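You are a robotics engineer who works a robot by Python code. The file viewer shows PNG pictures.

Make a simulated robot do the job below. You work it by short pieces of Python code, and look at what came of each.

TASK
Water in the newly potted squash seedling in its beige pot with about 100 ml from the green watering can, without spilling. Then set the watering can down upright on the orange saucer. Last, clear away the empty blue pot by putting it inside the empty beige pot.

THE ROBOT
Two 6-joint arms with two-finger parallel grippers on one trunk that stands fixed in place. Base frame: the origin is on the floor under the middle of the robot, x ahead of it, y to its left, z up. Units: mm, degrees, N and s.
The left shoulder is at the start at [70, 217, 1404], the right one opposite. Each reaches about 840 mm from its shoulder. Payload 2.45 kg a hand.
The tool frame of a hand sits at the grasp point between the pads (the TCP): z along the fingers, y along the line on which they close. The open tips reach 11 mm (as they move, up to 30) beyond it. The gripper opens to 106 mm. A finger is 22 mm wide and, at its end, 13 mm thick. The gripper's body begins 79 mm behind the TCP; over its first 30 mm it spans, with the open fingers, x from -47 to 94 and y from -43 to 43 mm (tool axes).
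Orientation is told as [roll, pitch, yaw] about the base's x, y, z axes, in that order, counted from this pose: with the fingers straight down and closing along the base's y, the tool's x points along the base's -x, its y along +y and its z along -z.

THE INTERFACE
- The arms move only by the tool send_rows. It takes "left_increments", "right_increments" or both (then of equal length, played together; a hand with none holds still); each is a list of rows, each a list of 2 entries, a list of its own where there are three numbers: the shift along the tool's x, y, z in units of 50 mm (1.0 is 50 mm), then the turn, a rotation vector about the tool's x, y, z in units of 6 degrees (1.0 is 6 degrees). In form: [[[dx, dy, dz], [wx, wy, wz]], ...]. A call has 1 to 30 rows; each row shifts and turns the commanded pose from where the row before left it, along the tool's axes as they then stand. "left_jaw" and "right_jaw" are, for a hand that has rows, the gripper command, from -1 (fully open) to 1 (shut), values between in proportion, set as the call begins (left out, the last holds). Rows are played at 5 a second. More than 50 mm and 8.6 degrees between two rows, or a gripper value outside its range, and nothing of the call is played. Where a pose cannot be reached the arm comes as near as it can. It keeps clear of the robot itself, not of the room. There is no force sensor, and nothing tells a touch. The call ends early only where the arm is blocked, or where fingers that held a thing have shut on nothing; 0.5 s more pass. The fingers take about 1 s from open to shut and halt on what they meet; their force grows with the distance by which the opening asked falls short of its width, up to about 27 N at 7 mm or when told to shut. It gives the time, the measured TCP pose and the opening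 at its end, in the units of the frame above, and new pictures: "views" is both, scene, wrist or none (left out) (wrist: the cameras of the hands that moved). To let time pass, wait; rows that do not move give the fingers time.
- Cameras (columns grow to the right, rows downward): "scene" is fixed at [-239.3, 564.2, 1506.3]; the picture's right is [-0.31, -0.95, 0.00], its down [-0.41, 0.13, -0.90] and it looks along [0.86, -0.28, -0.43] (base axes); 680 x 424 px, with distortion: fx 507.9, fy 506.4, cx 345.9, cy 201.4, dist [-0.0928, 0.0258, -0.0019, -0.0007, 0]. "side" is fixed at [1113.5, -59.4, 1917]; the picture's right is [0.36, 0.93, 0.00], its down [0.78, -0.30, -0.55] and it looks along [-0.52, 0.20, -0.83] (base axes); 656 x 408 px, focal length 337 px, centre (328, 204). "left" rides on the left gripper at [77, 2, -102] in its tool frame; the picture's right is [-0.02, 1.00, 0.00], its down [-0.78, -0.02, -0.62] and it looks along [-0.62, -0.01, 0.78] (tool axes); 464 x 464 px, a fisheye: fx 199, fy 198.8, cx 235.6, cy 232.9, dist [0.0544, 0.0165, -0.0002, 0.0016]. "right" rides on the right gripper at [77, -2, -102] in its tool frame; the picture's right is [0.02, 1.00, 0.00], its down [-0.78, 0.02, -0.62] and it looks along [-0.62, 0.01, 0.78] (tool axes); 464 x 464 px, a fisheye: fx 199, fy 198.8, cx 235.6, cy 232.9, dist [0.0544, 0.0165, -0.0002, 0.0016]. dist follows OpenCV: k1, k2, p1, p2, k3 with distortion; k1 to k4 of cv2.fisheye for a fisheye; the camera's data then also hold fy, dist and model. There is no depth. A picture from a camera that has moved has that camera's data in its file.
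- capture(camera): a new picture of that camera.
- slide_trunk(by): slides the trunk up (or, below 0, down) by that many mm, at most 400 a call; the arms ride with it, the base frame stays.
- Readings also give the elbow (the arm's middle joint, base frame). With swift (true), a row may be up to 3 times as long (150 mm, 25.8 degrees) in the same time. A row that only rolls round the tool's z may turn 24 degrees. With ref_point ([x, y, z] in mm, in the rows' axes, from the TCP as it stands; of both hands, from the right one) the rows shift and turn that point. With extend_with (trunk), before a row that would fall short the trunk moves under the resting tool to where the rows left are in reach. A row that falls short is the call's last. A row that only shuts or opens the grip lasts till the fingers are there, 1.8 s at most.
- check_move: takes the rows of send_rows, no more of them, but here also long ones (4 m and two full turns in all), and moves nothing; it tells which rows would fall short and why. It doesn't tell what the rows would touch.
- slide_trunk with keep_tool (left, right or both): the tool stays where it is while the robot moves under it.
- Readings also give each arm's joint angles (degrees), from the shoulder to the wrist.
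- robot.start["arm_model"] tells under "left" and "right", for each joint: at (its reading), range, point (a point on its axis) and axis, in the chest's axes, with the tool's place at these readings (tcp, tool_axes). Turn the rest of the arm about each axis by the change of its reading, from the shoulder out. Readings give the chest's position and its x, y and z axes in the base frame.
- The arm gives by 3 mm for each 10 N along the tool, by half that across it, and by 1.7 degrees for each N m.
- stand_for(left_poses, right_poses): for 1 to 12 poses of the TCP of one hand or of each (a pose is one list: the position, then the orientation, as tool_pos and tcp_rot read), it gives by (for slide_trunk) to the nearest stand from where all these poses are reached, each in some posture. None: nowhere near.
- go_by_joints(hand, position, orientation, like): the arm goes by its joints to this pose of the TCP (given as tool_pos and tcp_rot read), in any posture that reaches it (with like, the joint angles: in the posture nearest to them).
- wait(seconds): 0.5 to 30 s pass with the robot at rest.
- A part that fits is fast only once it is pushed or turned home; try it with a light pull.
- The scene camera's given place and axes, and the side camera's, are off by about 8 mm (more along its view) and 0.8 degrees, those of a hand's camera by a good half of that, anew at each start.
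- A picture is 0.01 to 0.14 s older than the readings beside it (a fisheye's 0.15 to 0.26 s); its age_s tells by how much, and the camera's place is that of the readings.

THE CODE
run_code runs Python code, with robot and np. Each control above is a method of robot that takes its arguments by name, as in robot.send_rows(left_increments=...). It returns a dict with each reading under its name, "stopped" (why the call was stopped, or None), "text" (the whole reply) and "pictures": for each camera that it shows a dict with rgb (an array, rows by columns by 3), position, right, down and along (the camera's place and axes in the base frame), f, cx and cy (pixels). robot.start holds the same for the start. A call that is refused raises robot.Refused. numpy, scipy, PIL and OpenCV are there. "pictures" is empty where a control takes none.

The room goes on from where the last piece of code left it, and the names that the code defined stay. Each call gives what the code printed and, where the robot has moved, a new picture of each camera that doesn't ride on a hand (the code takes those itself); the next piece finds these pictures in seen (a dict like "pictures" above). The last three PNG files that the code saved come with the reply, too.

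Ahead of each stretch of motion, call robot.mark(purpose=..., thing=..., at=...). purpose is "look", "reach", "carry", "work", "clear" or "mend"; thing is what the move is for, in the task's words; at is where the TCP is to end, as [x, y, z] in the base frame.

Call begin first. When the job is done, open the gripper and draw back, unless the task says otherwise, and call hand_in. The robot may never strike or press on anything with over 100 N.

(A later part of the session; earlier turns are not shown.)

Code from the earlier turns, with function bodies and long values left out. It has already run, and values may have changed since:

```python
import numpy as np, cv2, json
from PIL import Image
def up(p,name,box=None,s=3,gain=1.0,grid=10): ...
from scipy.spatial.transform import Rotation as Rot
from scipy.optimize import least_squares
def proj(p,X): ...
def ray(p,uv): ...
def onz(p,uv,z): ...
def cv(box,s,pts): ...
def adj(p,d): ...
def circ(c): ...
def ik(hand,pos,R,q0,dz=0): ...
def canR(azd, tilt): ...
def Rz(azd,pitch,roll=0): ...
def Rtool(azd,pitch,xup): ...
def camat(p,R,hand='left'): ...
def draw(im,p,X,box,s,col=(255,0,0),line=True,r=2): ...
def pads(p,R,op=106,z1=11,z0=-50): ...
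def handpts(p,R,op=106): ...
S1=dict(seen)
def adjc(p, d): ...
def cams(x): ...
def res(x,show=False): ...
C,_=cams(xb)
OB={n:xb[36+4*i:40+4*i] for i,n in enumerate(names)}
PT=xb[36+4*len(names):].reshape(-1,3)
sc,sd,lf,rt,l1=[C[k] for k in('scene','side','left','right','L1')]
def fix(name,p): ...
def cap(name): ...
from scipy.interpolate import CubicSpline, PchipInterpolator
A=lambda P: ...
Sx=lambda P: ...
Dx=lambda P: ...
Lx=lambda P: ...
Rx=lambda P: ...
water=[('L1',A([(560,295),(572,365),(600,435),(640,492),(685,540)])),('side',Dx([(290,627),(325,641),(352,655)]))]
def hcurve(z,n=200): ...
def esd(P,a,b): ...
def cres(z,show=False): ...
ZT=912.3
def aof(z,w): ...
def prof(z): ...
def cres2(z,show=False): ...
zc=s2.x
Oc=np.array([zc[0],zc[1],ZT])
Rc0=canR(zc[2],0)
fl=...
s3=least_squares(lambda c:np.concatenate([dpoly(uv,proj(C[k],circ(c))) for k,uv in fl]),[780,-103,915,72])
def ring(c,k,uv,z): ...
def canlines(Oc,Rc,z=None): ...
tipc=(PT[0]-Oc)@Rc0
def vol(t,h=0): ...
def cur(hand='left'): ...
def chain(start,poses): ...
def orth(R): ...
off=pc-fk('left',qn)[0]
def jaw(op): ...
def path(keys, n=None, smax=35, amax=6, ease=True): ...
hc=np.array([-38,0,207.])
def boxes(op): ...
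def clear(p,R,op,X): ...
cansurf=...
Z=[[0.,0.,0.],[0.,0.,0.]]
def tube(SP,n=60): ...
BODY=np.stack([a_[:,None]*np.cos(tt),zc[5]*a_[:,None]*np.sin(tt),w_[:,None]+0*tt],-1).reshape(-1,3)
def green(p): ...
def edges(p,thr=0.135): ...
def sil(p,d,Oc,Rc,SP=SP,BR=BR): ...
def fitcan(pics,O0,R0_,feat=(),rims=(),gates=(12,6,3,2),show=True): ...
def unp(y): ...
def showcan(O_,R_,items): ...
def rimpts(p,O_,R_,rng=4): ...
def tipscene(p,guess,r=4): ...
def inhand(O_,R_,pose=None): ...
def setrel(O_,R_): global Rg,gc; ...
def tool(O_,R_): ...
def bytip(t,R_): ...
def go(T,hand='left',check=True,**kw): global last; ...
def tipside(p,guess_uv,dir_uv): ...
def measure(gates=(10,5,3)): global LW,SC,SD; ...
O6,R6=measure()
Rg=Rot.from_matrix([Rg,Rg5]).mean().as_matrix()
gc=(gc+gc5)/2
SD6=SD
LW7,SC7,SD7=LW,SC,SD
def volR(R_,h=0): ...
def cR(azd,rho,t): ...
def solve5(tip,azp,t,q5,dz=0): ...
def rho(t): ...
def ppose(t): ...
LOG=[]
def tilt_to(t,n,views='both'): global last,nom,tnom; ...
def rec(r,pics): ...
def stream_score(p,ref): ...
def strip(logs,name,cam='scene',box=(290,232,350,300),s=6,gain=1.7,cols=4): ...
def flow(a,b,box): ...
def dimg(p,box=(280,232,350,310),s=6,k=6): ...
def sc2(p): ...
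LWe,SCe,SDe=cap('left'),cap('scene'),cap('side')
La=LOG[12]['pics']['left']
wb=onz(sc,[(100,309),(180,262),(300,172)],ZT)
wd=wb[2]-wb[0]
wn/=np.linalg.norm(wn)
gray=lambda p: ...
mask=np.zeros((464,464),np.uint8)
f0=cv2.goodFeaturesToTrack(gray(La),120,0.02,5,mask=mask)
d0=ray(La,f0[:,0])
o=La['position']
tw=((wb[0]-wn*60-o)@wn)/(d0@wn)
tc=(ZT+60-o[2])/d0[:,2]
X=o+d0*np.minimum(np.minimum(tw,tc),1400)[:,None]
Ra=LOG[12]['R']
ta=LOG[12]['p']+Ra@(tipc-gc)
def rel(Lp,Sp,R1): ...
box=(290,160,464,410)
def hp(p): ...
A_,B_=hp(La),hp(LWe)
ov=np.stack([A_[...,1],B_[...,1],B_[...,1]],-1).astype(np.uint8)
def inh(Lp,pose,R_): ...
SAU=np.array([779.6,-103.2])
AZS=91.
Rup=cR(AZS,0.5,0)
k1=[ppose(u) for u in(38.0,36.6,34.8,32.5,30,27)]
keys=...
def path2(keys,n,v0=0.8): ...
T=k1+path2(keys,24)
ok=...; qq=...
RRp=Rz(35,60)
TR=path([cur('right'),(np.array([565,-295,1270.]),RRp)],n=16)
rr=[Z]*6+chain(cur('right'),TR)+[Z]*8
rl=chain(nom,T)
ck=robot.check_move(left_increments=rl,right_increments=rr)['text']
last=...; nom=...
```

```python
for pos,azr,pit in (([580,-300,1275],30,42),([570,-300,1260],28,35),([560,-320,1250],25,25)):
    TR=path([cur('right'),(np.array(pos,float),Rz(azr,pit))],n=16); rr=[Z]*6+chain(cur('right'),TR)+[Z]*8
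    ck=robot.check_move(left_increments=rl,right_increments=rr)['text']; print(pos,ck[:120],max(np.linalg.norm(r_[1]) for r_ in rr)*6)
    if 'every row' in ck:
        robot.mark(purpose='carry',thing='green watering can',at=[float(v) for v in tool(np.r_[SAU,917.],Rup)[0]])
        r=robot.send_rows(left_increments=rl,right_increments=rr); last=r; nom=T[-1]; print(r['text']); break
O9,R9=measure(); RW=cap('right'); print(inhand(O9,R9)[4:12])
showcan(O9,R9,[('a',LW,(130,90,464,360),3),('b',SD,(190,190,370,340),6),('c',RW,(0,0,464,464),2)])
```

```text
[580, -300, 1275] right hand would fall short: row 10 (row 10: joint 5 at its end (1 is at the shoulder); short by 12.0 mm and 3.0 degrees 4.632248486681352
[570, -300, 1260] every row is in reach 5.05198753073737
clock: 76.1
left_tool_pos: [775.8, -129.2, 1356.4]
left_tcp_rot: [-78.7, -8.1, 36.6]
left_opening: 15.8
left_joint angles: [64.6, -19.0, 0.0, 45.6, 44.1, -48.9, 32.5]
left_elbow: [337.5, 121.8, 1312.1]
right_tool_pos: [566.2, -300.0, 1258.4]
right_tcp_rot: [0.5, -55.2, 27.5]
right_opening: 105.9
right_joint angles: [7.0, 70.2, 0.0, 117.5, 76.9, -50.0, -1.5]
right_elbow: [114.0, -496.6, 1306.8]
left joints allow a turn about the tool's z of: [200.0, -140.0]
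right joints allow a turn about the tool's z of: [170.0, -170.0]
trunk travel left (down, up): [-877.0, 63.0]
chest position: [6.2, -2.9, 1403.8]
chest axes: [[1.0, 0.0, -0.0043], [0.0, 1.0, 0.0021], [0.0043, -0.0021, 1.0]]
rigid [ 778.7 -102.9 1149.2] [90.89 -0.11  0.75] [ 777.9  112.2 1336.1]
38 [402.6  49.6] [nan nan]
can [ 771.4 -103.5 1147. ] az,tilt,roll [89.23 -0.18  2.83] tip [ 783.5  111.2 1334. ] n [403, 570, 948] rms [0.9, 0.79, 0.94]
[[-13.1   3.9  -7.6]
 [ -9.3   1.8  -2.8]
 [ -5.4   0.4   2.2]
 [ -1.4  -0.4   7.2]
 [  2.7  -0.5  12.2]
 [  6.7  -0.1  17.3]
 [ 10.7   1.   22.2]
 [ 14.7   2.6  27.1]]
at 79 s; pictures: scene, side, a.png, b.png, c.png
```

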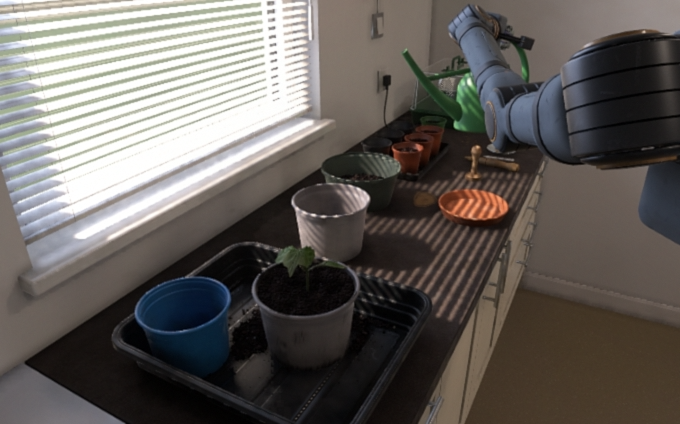

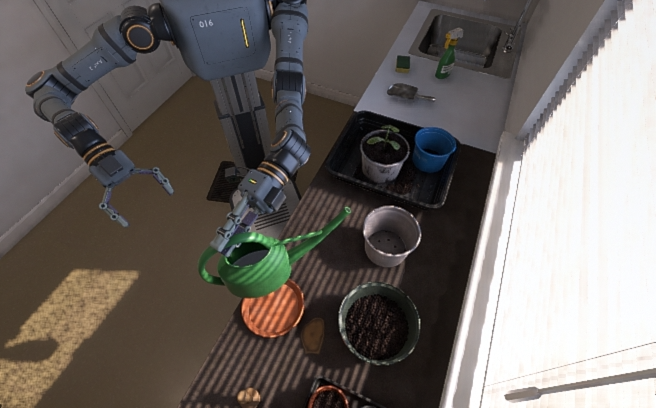

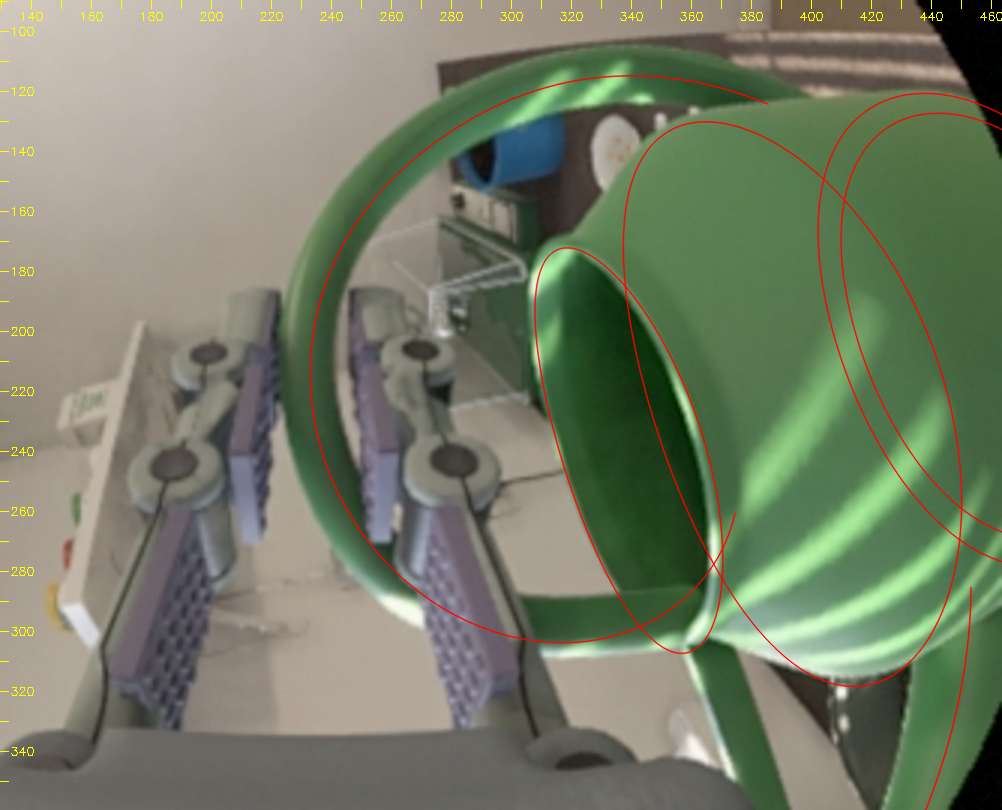

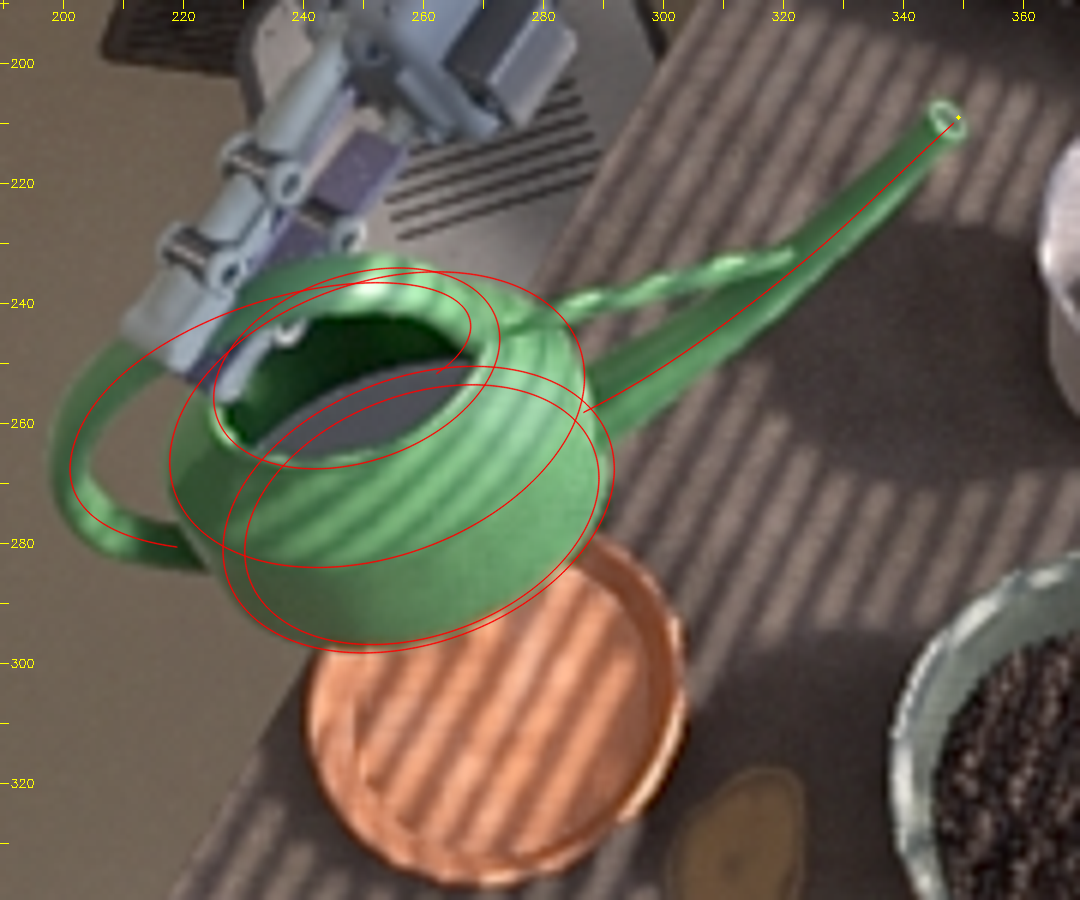

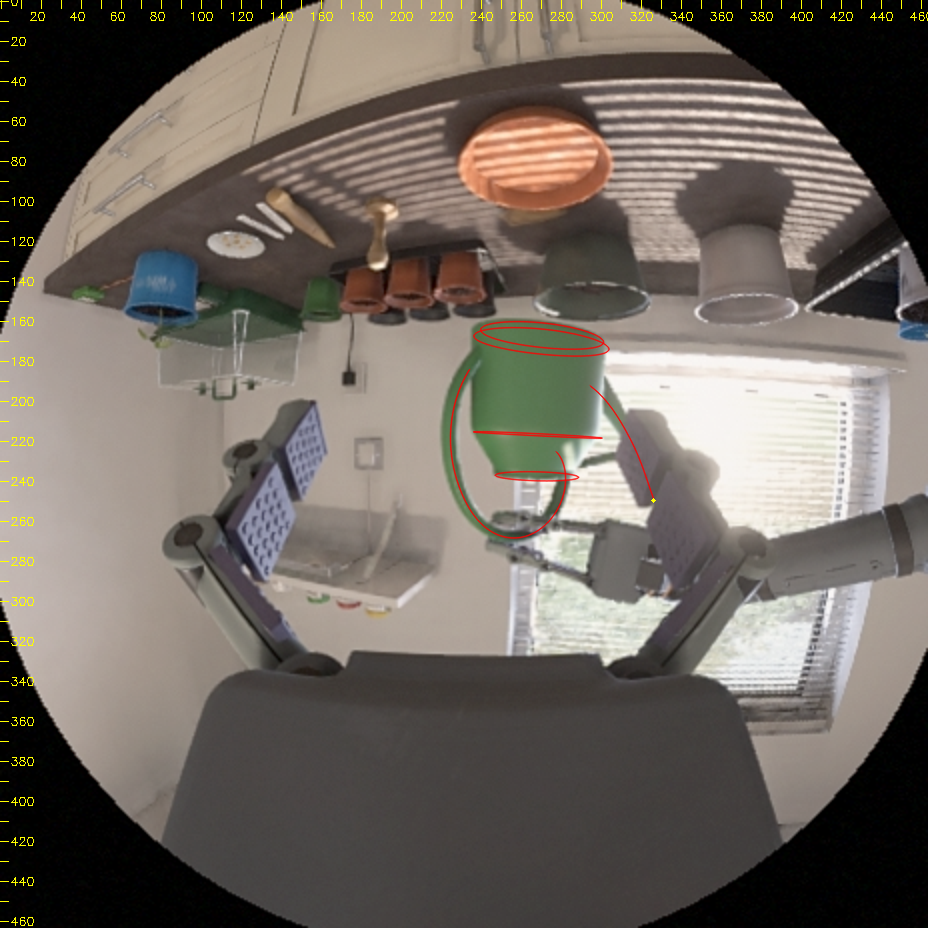

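```python
B6=lambda P:cv((190,190),6,P)
rimS=B6([(213,420),(250,456),(330,462),(420,435),(478,372)])
O9,R9=fitcan([SC,SD,RW],O9,R9,feat=[(SD,tipc,B6([(947,119)])[0])]*2,rims=[(SD,rimS)]*3,gates=(4,2))
O9b,R9b=fitcan([SC,SD,RW,LW],O9,R9,feat=[(SD,tipc,B6([(947,119)])[0])]*2,rims=[(SD,rimS)]*3,gates=(4,2))
def waterline(p,box):
    a=p['rgb'].astype(float); v=a[...,2]; x0,y0,x1,y1=box; out=[]
    for x_ in range(x0,x1):
        col=a[y0:y1,x_]; wv=(col[:,2]>col[:,1]+2)
        if wv.sum()<3: continue
        j=np.argmax(wv); lo=col[j-5:j-3,2].mean(); hi=col[j+1:j+3,2].mean()
        if j<5 or lo>35: continue
        seg=col[j-4:j+2,2]; out.append((x_,y0+j-4+np.interp((lo+hi)/2,np.maximum.accumulate(seg),np.arange(6))))
    return np.array(out)
def level(p,uv,O_,R_):
    o=(p['position']-O_)@R_; d=ray(p,uv)@R_; out=[]
    for dd in d:
        w=np.arange(100,-20,-.1); P=o+dd*((w-o[2])/dd[2])[:,None]; a=aof(zc,np.maximum(w,8)); k=(P[:,0]/(a-2))**2+(P[:,1]/(a*zc[5]-2))**2; i=np.argmax(k>1); out.append((R_@P[i])[2])
    return np.array(out).round(1)
wl=waterline(SD,(236,240,266,266)); print('after',level(SD,wl,O9,R9)[::2],level(SD,wl,O9b,R9b).mean())
for P_ in(sd,fix('side',S1['side'])):
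    wl0=waterline(P_,(336,192,346,210)); print('before',wl0.round(1).tolist(),level(P_,wl0,Oc,Rc0))
wl0=waterline(SD6,(335,186,346,206)); print('lifted',level(SD6,wl0,O6,R6) if len(wl0) else None)
print('L1',level(l1,water[0][1],Oc,Rc0))
showcan(O9,R9,[('b',SD,(190,190,370,340),6),('c',RW,(200,130,350,290),6),('a',SC,(380,0,550,150),6)])
```

```text
can [ 770.3 -102.3 1145.2] az,tilt,roll [88.61 -1.39  2.78] tip [ 784.5  108.4 1336.8] n [407, 582, 357] rms [0.94, 0.83, 1.11]
can [ 772.2 -104.2 1146.6] az,tilt,roll [89.5  -0.56  2.61] tip [ 782.5  109.4 1335. ] n [402, 556, 408, 976] rms [0.85, 0.83, 1.19, 0.84]
after [26.2 25.7 24.3 24.5 24.9 23.5 24.6 23.3 22.6 23.1 22.3 20.6 21.5 21.3] 25.628571428571426
before [[336.0, 199.4], [337.0, 198.6], [338.0, 199.6], [339.0, 200.2], [340.0, 200.4]] [33.1 36.9 29.9 25.7 24.4]
before [[336.0, 199.4], [337.0, 198.7], [338.0, 199.5], [339.0, 200.2], [340.0, 200.5]] [33.2 36.8 30.5 25.9 24.3]
lifted [54.7 35.1 34.1 29.6 27.1 24.6]
L1 [32.8 33.4 34.6 33.7 32.8]
at 79 s; pictures: b.png, c.png, a.png
```

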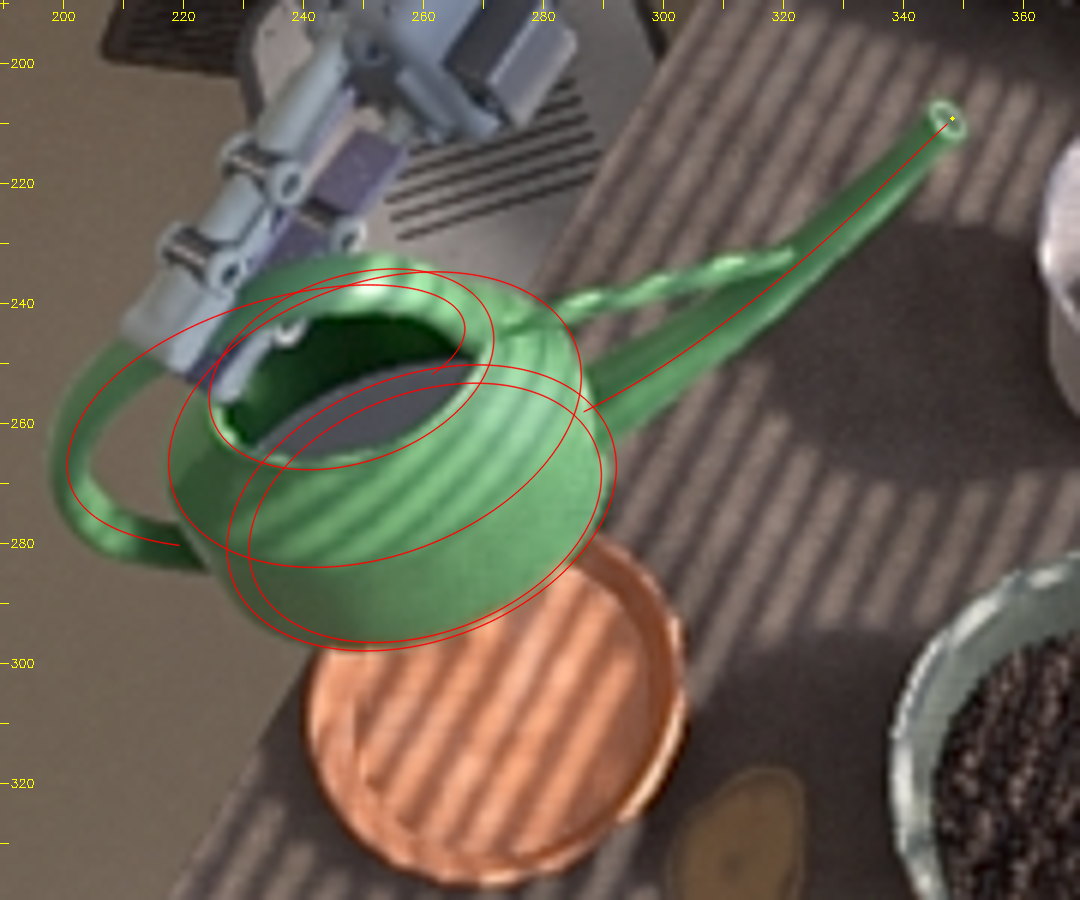

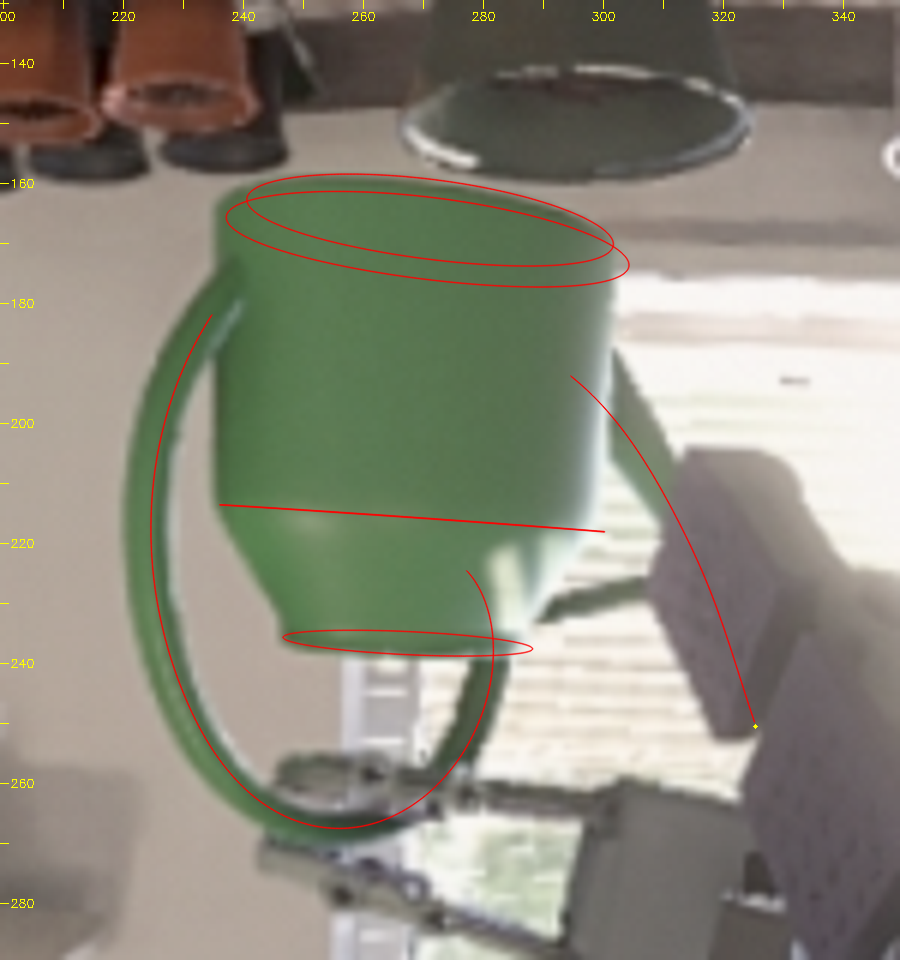

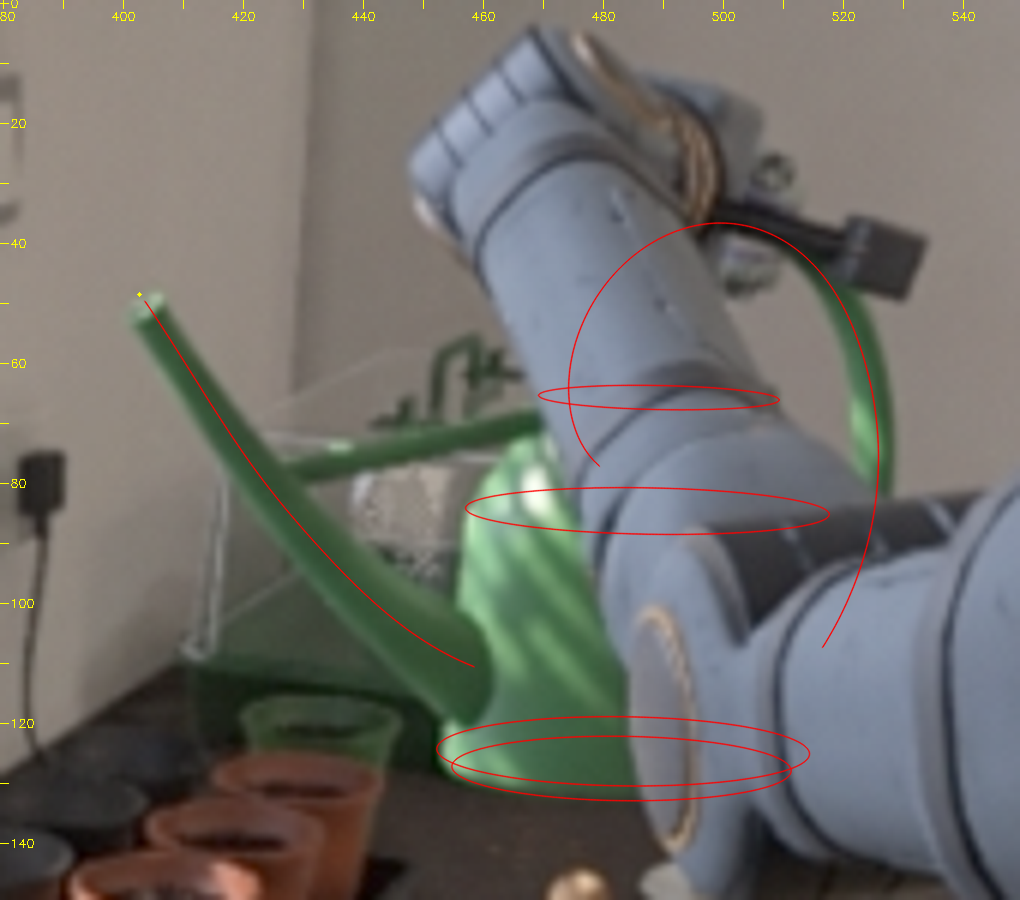

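```python
setrel(O9b,R9b)
robot.mark(purpose='carry',thing='green watering can',at=[776.,-129.,1126.])
r=robot.slide_trunk(by=-195); last=r; print(r['text'])
SC,SD,LW,RW=[cap(k) for k in('scene','side','left','right')]
p,R=cur(); R_=R@Rg.T; O_=p-R_@gc; print(O_)
O10,R10=fitcan([SC,SD,RW,LW],O_,R_,gates=(5,3,2))
O10b,R10b=fitcan([SC,SD,RW],O10,R10,gates=(3,2))
def showcan2(O_,R_,items):
    for n,cam,box,s in items:
        im=up(cam,n+'.png',box,s,gain=1.4)
        for X in canlines(O_,R_)[1:-1]: draw(im,cam,X,np.array(box),s)
        draw(im,cam,circ(OB['saucer']),np.array(box),s,(0,255,255))
        draw(im,cam,[O_+R_@tipc,PT[1]],np.array(box),s,(255,255,0),False,2)
        Image.fromarray(im).save(n+'.png')
showcan2(O10,R10,[('b',SD,(205,235,355,350),7),('c',RW,(170,100,340,280),6),('a',SC,(370,110,540,240),6)])
```

```text
clock: 82.4
left_tool_pos: [775.5, -131.4, 1161.9]
left_tcp_rot: [-78.6, -8.5, 36.7]
left_opening: 15.8
left_joint angles: [65.1, -19.0, 0.0, 45.2, 43.8, -48.9, 32.6]
left_elbow: [339.5, 121.5, 1115.8]
right_tool_pos: [567.2, -300.4, 1064.5]
right_tcp_rot: [0.5, -55.1, 27.6]
right_opening: 105.9
right_joint angles: [7.4, 70.2, 0.0, 117.4, 77.1, -50.3, -1.6]
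right_elbow: [112.1, -498.3, 1113.2]
trunk travel left (down, up): [-682.0, 258.0]
chest position: [5.6, -2.7, 1208.8]
chest axes: [[1.0, 0.0, -0.0046], [0.0, 1.0, 0.0022], [0.0046, -0.0022, 1.0]]
[ 772.78639048 -105.22364401  952.18219365]
can [ 772.  -104.9  952.3] az,tilt,roll [89.9  -0.64  2.14] tip [ 779.3  108.5 1141.2] n [462, 403, 437, 1109] rms [1.07, 0.8, 1.2, 0.8]
can [ 770.6 -102.3  954.6] az,tilt,roll [89.65 -0.81  3.05] tip [ 781.8  110.4 1144. ] n [491, 418, 429] rms [0.93, 0.68, 1.08]
at 83 s; pictures: scene, side, b.png, c.png, a.png
```

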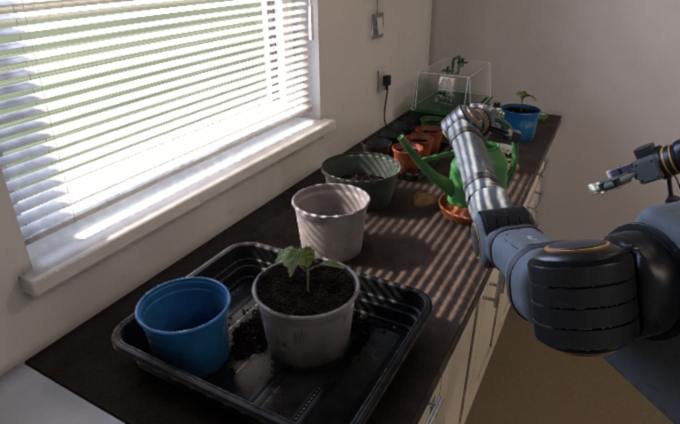

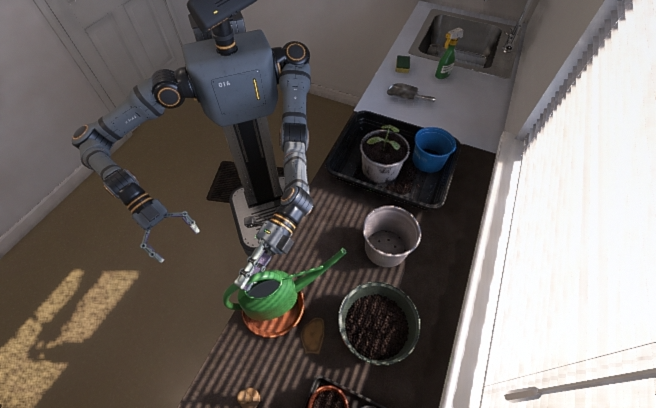

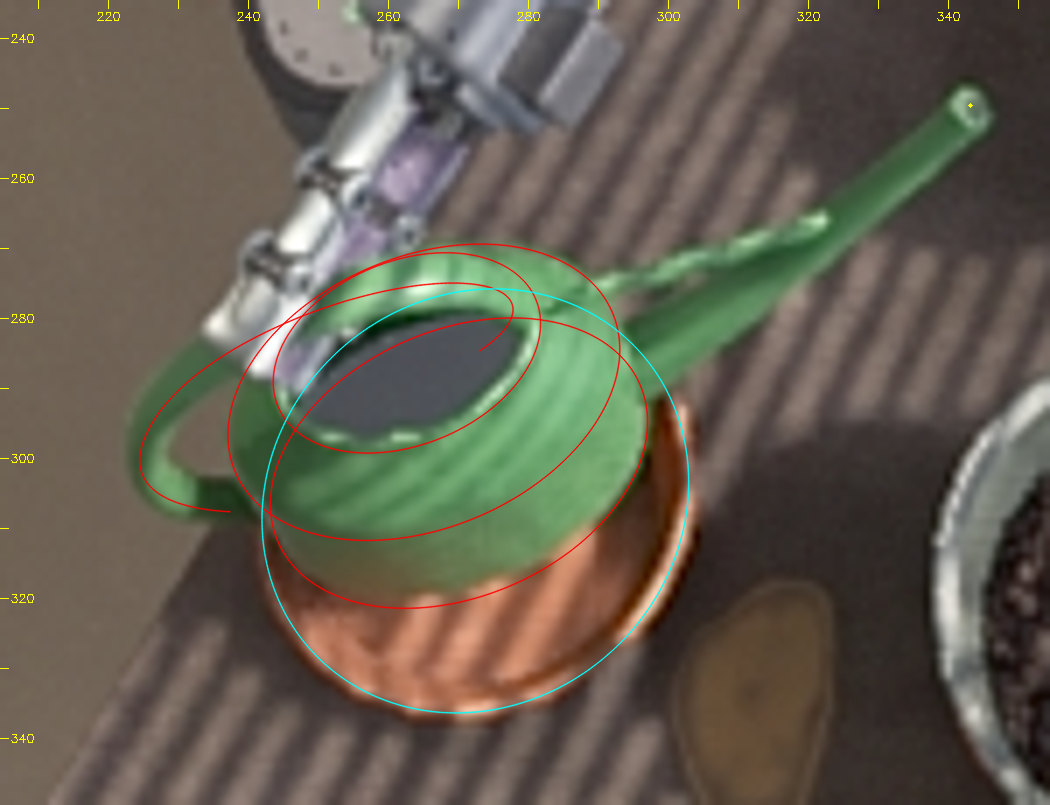

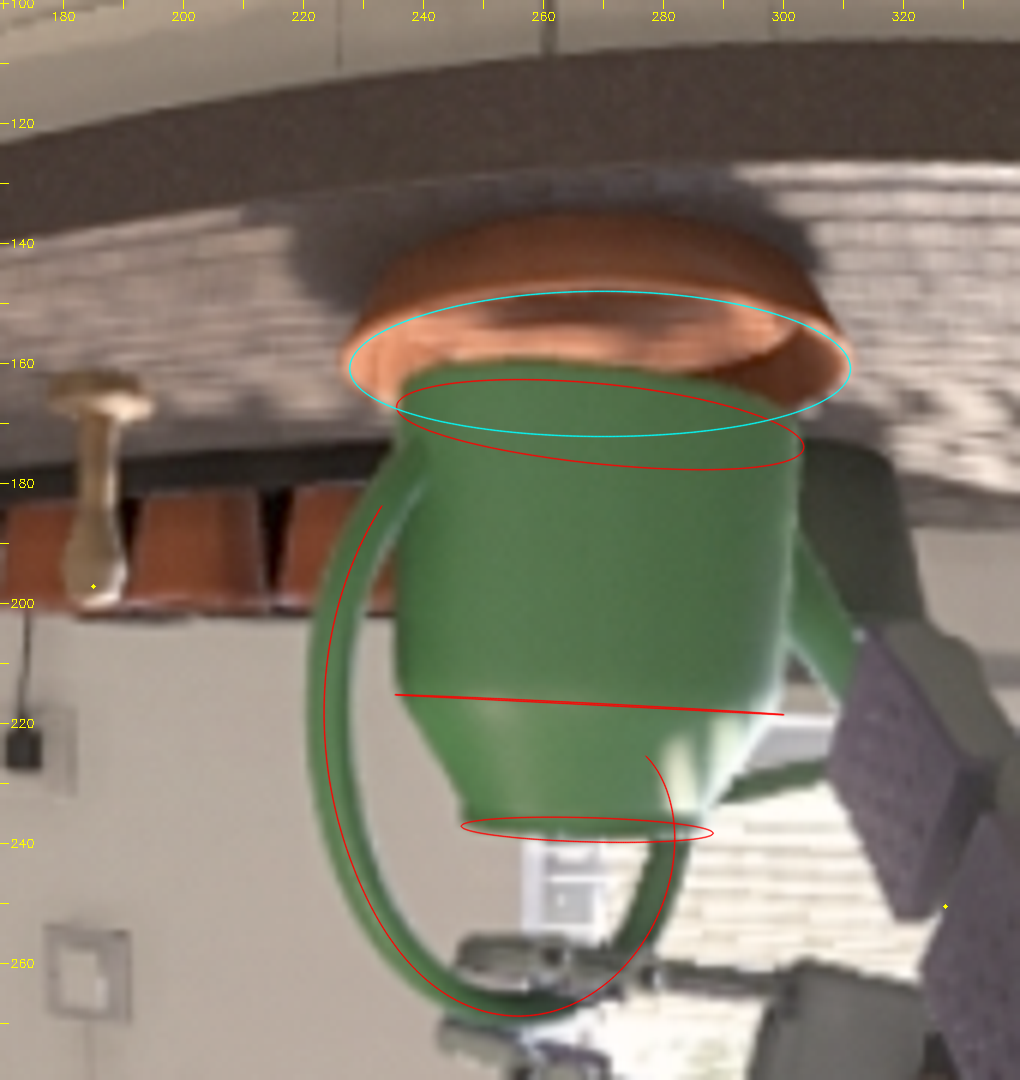

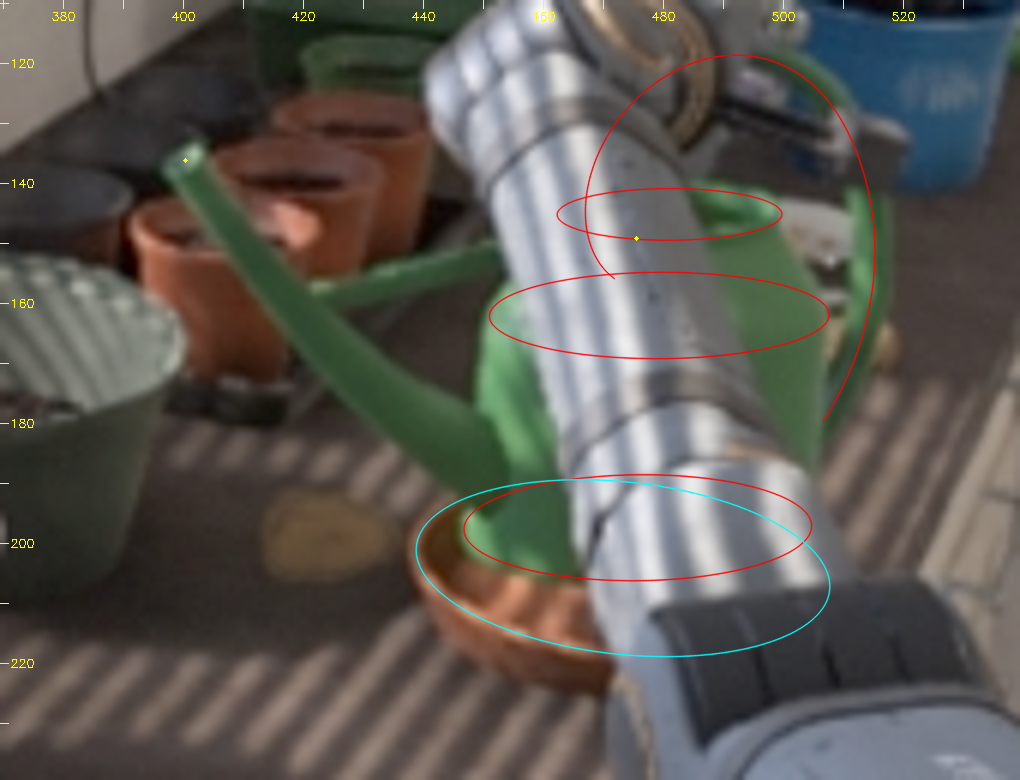

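```python
Om=(O10+O10b)/2; Rm=Rot.from_matrix([R10,R10b]).mean().as_matrix(); setrel(Om,Rm)
Rf=canR(89.8,0)
T=path([cur(),tool(np.array([778.5,-103.2,936.]),Rf),tool(np.array([779,-103.2,917.]),Rf)],n=9)
print([ik('left',a-off,b,last['left_joint angles'],-195)[0].round(0) for a,b in T[-1:]])
robot.mark(purpose='carry',thing='green watering can',at=[float(v) for v in T[-1][0]])
go(T)
SC,SD,LW,RW=[cap(k) for k in('scene','side','left','right')]
p,R=cur(); R_=R@Rg.T; O_=p-R_@gc; print(O_)
O11,R11=fitcan([SC,SD,RW,LW],O_,R_,gates=(5,3,2))
O11b,R11b=fitcan([SC,SD,RW],O11,R11,gates=(3,2))
showcan2(O11,R11,[('b',SD,(205,235,355,350),7),('c',RW,(170,100,340,280),6),('a',LW,(130,60,464,360),3)])
```

```text
[array([ 61., -19.,   0.,  45.,  48., -45.,  25.])]
t 85.5 stopped None [772.1, -127.0, 1131.6] [-80.9, -10.6, 36.9] op 15.8 [60.4, -18.8, 0.0, 46.5, 47.8, -45.9, 25.1] err [-1.7  1.3  5.8] [ 0.18 -0.45 -0.18] [-682.0, 258.0]
[ 779.02561686 -101.24172378  922.97535717]
can [ 778.3 -101.6  924.3] az,tilt,roll [89.85  0.03 -0.82] tip [ 776.2  113.9 1110.7] n [400, 419, 409, 1075] rms [0.98, 0.75, 0.95, 0.85]
can [778.9 -99.4 923.6] az,tilt,roll [89.63 -0.8  -0.53] tip [ 778.5  113.5 1113.1] n [412, 419, 402] rms [0.96, 0.69, 0.93]
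at 86 s; pictures: scene, side, b.png, c.png, a.png
```

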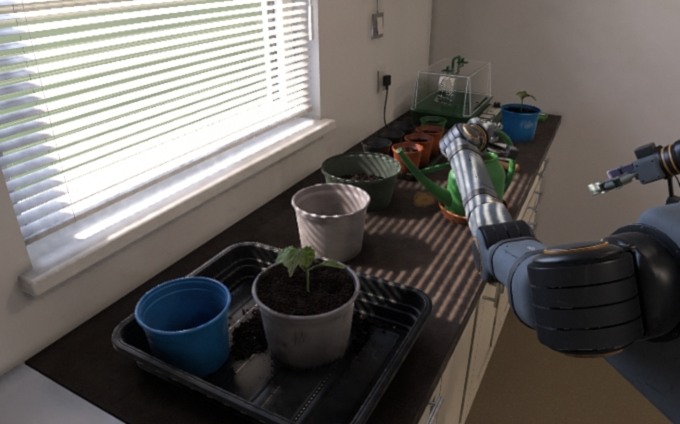

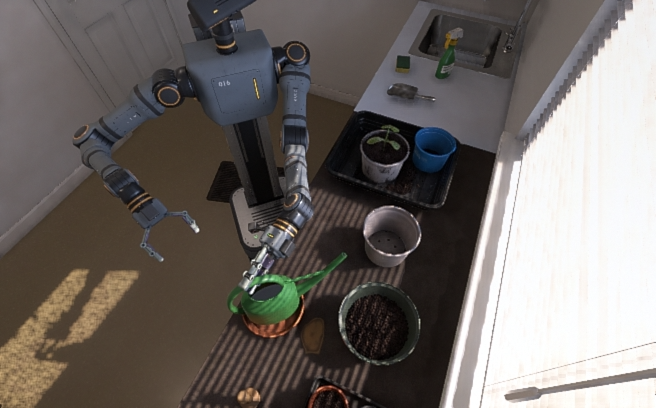

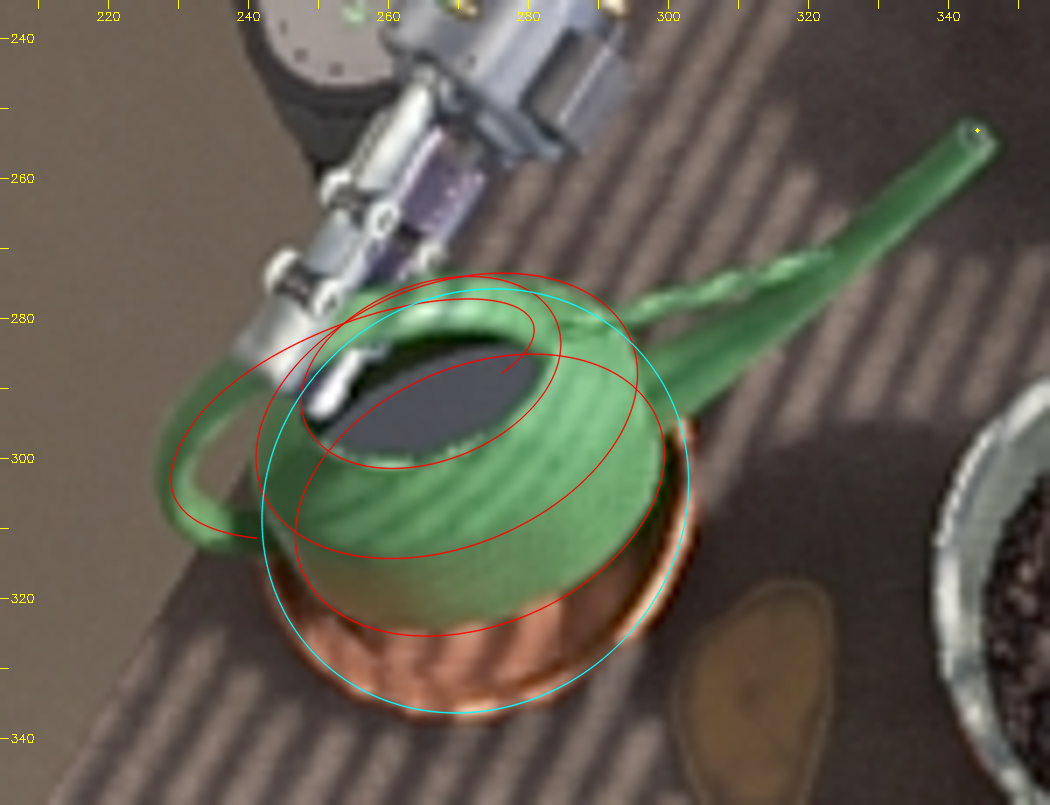

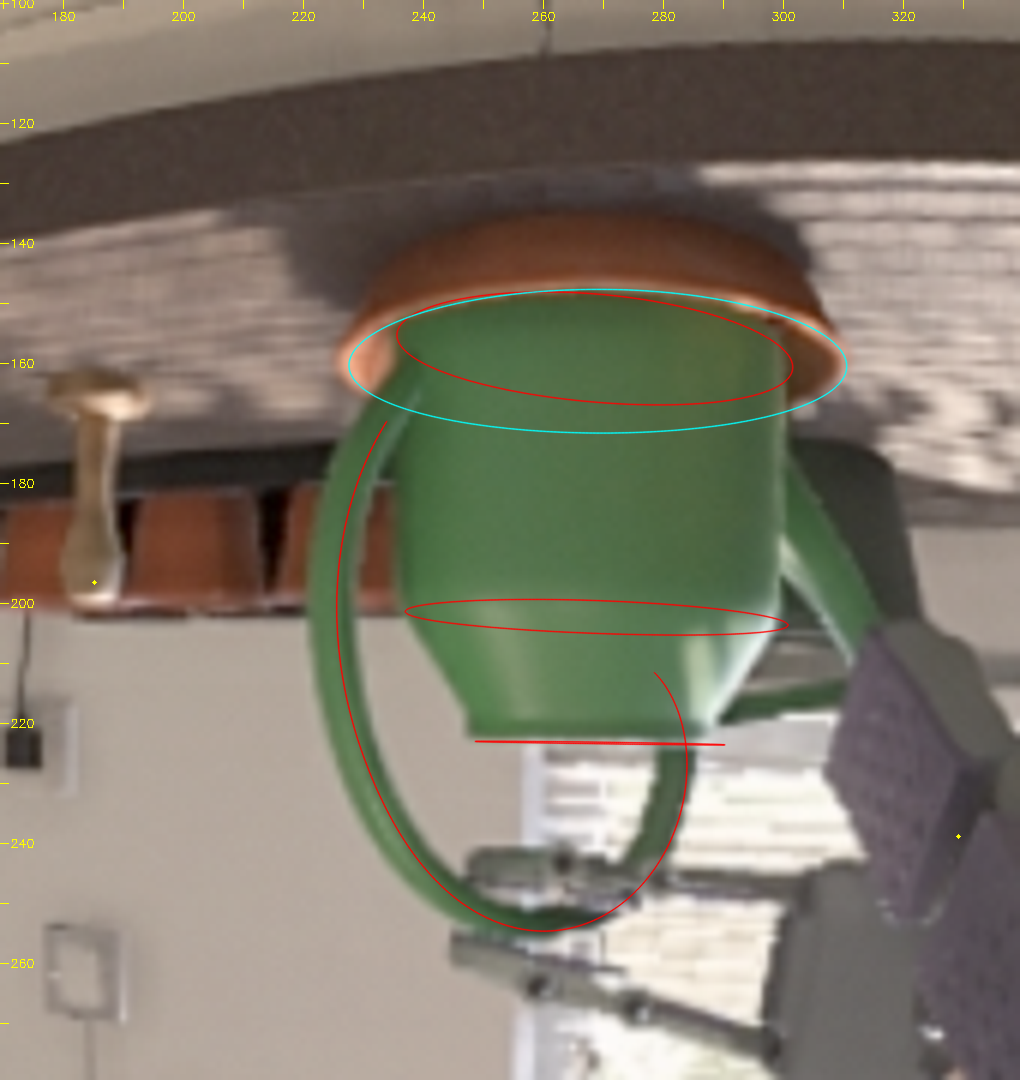

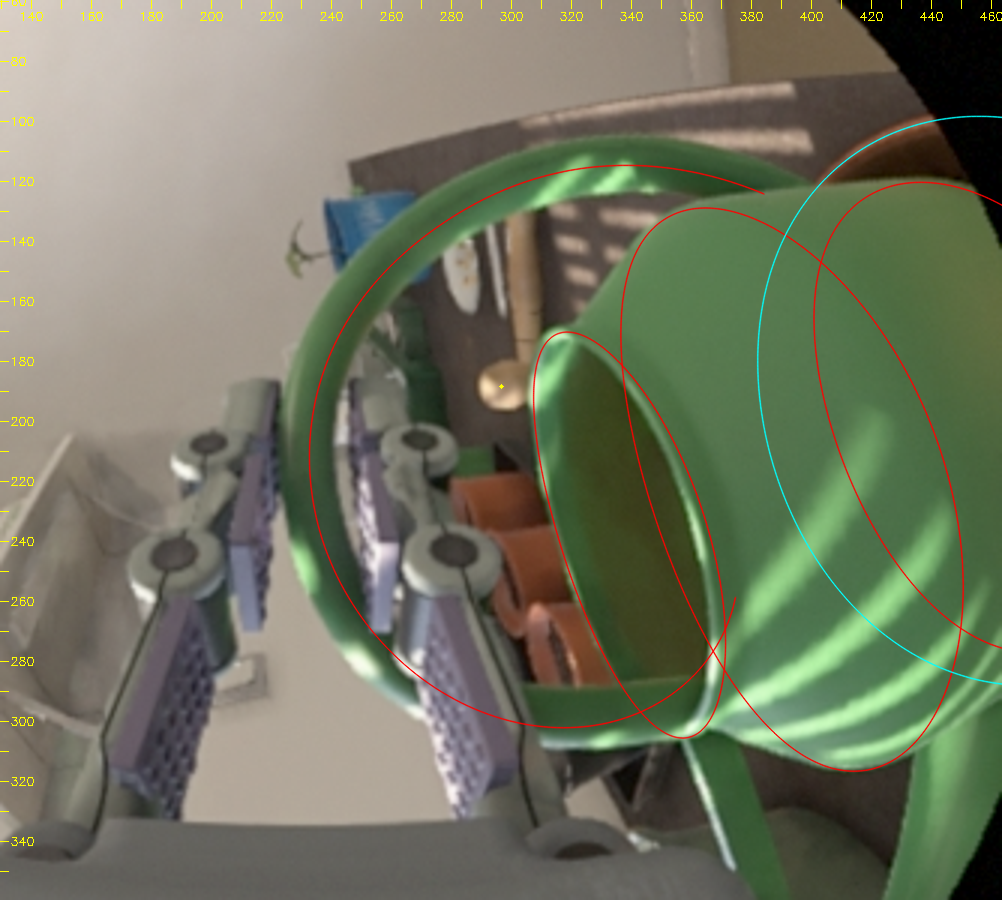

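```python
print(last['text'])
RW11=RW; LW11=LW; SD11=SD; SC11=SC
# saucer floor height, with the low view from the right hand taken before the can went in
print(s3.x)
print(robot.check_move(left_increments=chain(cur(),[(cur()[0]-[0,0,d],cur()[1]) for d in(5,10,20,30,50,80)]))['text'])
uvf=cv((170,100),6,[(798,322),(785,340),(750,357),(700,370)])
for z in(915,918,921,924): print(z,np.hypot(*(onz(RW,uvf,z)[:,:2]-SAU).T).round(1),[np.hypot(*(onz(C[k],uv,z)[:,:2]-SAU).T).mean().round(1) for k,uv in fl])
```

```text
clock: 85.5
left_tool_pos: [772.1, -127.0, 1131.6]
left_tcp_rot: [-80.9, -10.6, 36.9]
left_opening: 15.8
left_joint angles: [60.4, -18.8, 0.0, 46.5, 47.8, -45.9, 25.1]
left_elbow: [330.0, 122.5, 1094.3]
right_tool_pos: [563.9, -300.1, 1065.6]
right_tcp_rot: [0.4, -55.1, 27.7]
right_opening: 105.9
right_joint angles: [7.4, 69.7, 0.0, 117.3, 76.8, -50.5, -1.8]
right_elbow: [112.4, -496.7, 1109.4]
left joints allow a turn about the tool's z of: [190.0, -140.0]
trunk travel left (down, up): [-682.0, 258.0]
chest position: [2.5, -1.8, 1208.8]
chest axes: [[1.0, 0.0001, -0.0022], [-0.0001, 1.0, 0.0015], [0.0022, -0.0015, 1.0]]
[ 779.10480385 -103.04968449  919.90113845   72.95614215]
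every row is in reach
915 [73.7 77.3 80.1 83.2] [np.float64(74.9), np.float64(72.9), np.float64(76.7)]
918 [71.9 73.  73.3 74.3] [np.float64(74.1), np.float64(72.6), np.float64(73.7)]
921 [71.2 69.7 67.1 65.7] [np.float64(73.4), np.float64(72.2), np.float64(70.8)]
924 [71.5 67.5 61.9 57.6] [np.float64(72.7), np.float64(71.8), np.float64(68.0)]
at 89 s; pictures: scene, side
```

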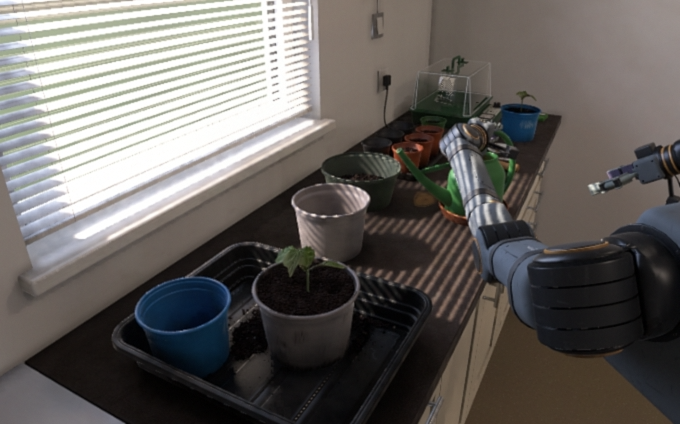

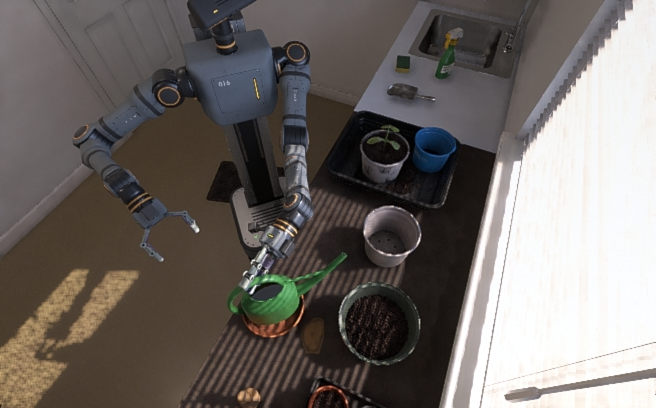

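```python
Om=(O11+O11b)/2; Rm=Rot.from_matrix([R11,R11b]).mean().as_matrix(); Xc=cansurf@Rm.T+Om
p,R=cur(); lat=Rm[:,1]
T=[(p+[0,0,2.5],R)]*4+path([(p+[0,0,2.5],R),(p-40*R[:,2]+8*lat+[0,0,3],R),(p-75*R[:,2]+22*lat+[0,0,10],R)],n=7)
print([round(clear(a-[0,0,3],b,57,Xc)) for a,b in T],[round(clear(T[-1][0]+[0,0,d],R,57,Xc)) for d in(20,40,60)])
robot.mark(purpose='clear',thing='green watering can',at=[float(v) for v in T[-1][0]])
go(T,left_jaw=jaw(58))
SC,SD,LW,RW=[cap(k) for k in('scene','side','left','right')]
O12,R12=fitcan([SC,SD,RW,LW],Om,Rm,gates=(8,4,2))
showcan2(O12,R12,[('b',SD,(205,235,355,350),7),('c',RW,(170,100,340,280),6),('a',LW,(130,60,464,360),3)])
```

```text
[13, 13, 13, 13, 13, 12, 17, 23, 28, 36, 42] [42, 48, 58]
Traceback (most recent call last):
  File "code55", line 7, in <module>
    go(T,left_jaw=jaw(58))
    ~~^^^^^^^^^^^^^^^^^^^^
  File "code34", line 12, in go
    ck=robot.check_move(**{k:v for k,v in kw.items() if 'increments' in k})['text']; assert 'every row' in ck, ck
                                                                                            ^^^^^^^^^^^^^^^^^
AssertionError: left hand would fall short: row 10, 11 (row 10: the arm would meet the robot's body; short by 12.0 mm and 0.0 degrees; the last pose is in reach with the trunk moved by -50.0 mm; with extend_with the robot looks for a place from which the rows are in reach)
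at 89 s; pictures: scene, side
```

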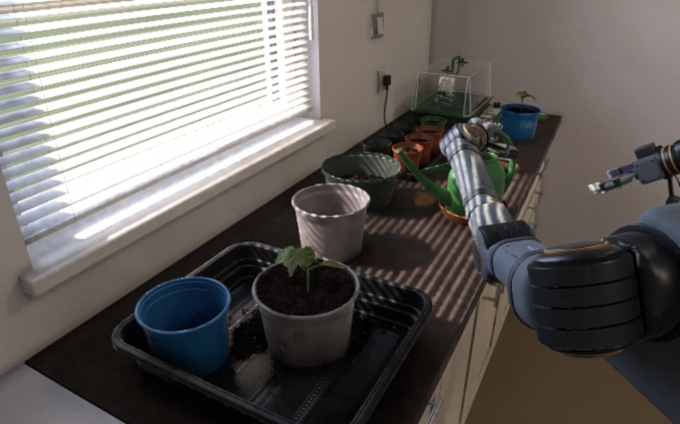

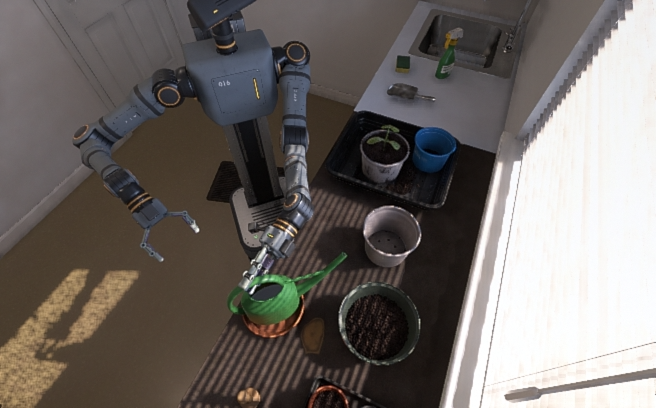

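```python
Yw=lambda a:Rot.from_euler('z',a,degrees=True).as_matrix()
for yaw,l2,back,dzz in((-5,10,80,14),(-8,10,85,20),(-10,6,90,25)):
    T=[(p+[0,0,2.5],R)]*4+path([(p+[0,0,2.5],R),(p-42*R[:,2]+3*lat+[0,0,4],Yw(yaw*.35)@R),(p-back*R[:,2]+l2*lat+[0,0,dzz],Yw(yaw)@R)],n=7)
    cl=[round(clear(a-[0,0,3],b,57,Xc)) for a,b in T]; ck=robot.check_move(left_increments=chain(cur(),T))['text']
    print(cl,[round(clear(T[-1][0]+[0,0,d],T[-1][1],57,Xc)) for d in(20,40,60)],[ik('left',a-off,b,last['left_joint angles'],-195)[0][:2].round(0).tolist() for a,b in T[4::2]],ck[:80])
    if 'every row' in ck and min(cl)>=7: break
else: raise SystemExit
robot.mark(purpose='clear',thing='green watering can',at=[float(v) for v in T[-1][0]])
go(T,left_jaw=jaw(58))
SC,SD,LW,RW=[cap(k) for k in('scene','side','left','right')]
O12,R12=fitcan([SC,SD,RW,LW],Om,Rm,gates=(8,4,2))
showcan2(O12,R12,[('b',SD,(205,235,355,350),7),('c',RW,(170,100,340,280),6),('a',LW,(130,60,464,360),3)])
```

```text
[13, 13, 13, 13, 13, 13, 16, 19, 22, 29, 34] [36, 44, 57] [[59.0, -19.0], [54.0, -18.0], [50.0, -16.0], [49.0, -14.0]] every row is in reach
t 95.9 stopped None [716.1, -63.9, 1149.2] [-80.8, -10.0, 32.1] op 57.5 [48.4, -13.9, 0.0, 73.4, 48.7, -64.1, 32.2] err [ 3.3  1.3 -8.7] [-0.23  0.56  0.22] [-682.0, 258.0]
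can [ 778.7 -100.8  925.1] az,tilt,roll [89.9   0.16 -0.52] tip [ 777.4  115.2 1111.1] n [389, 426, 407, 1045] rms [0.95, 0.6, 1.16, 0.86]
at 97 s; pictures: scene, side, b.png, c.png, a.png
```

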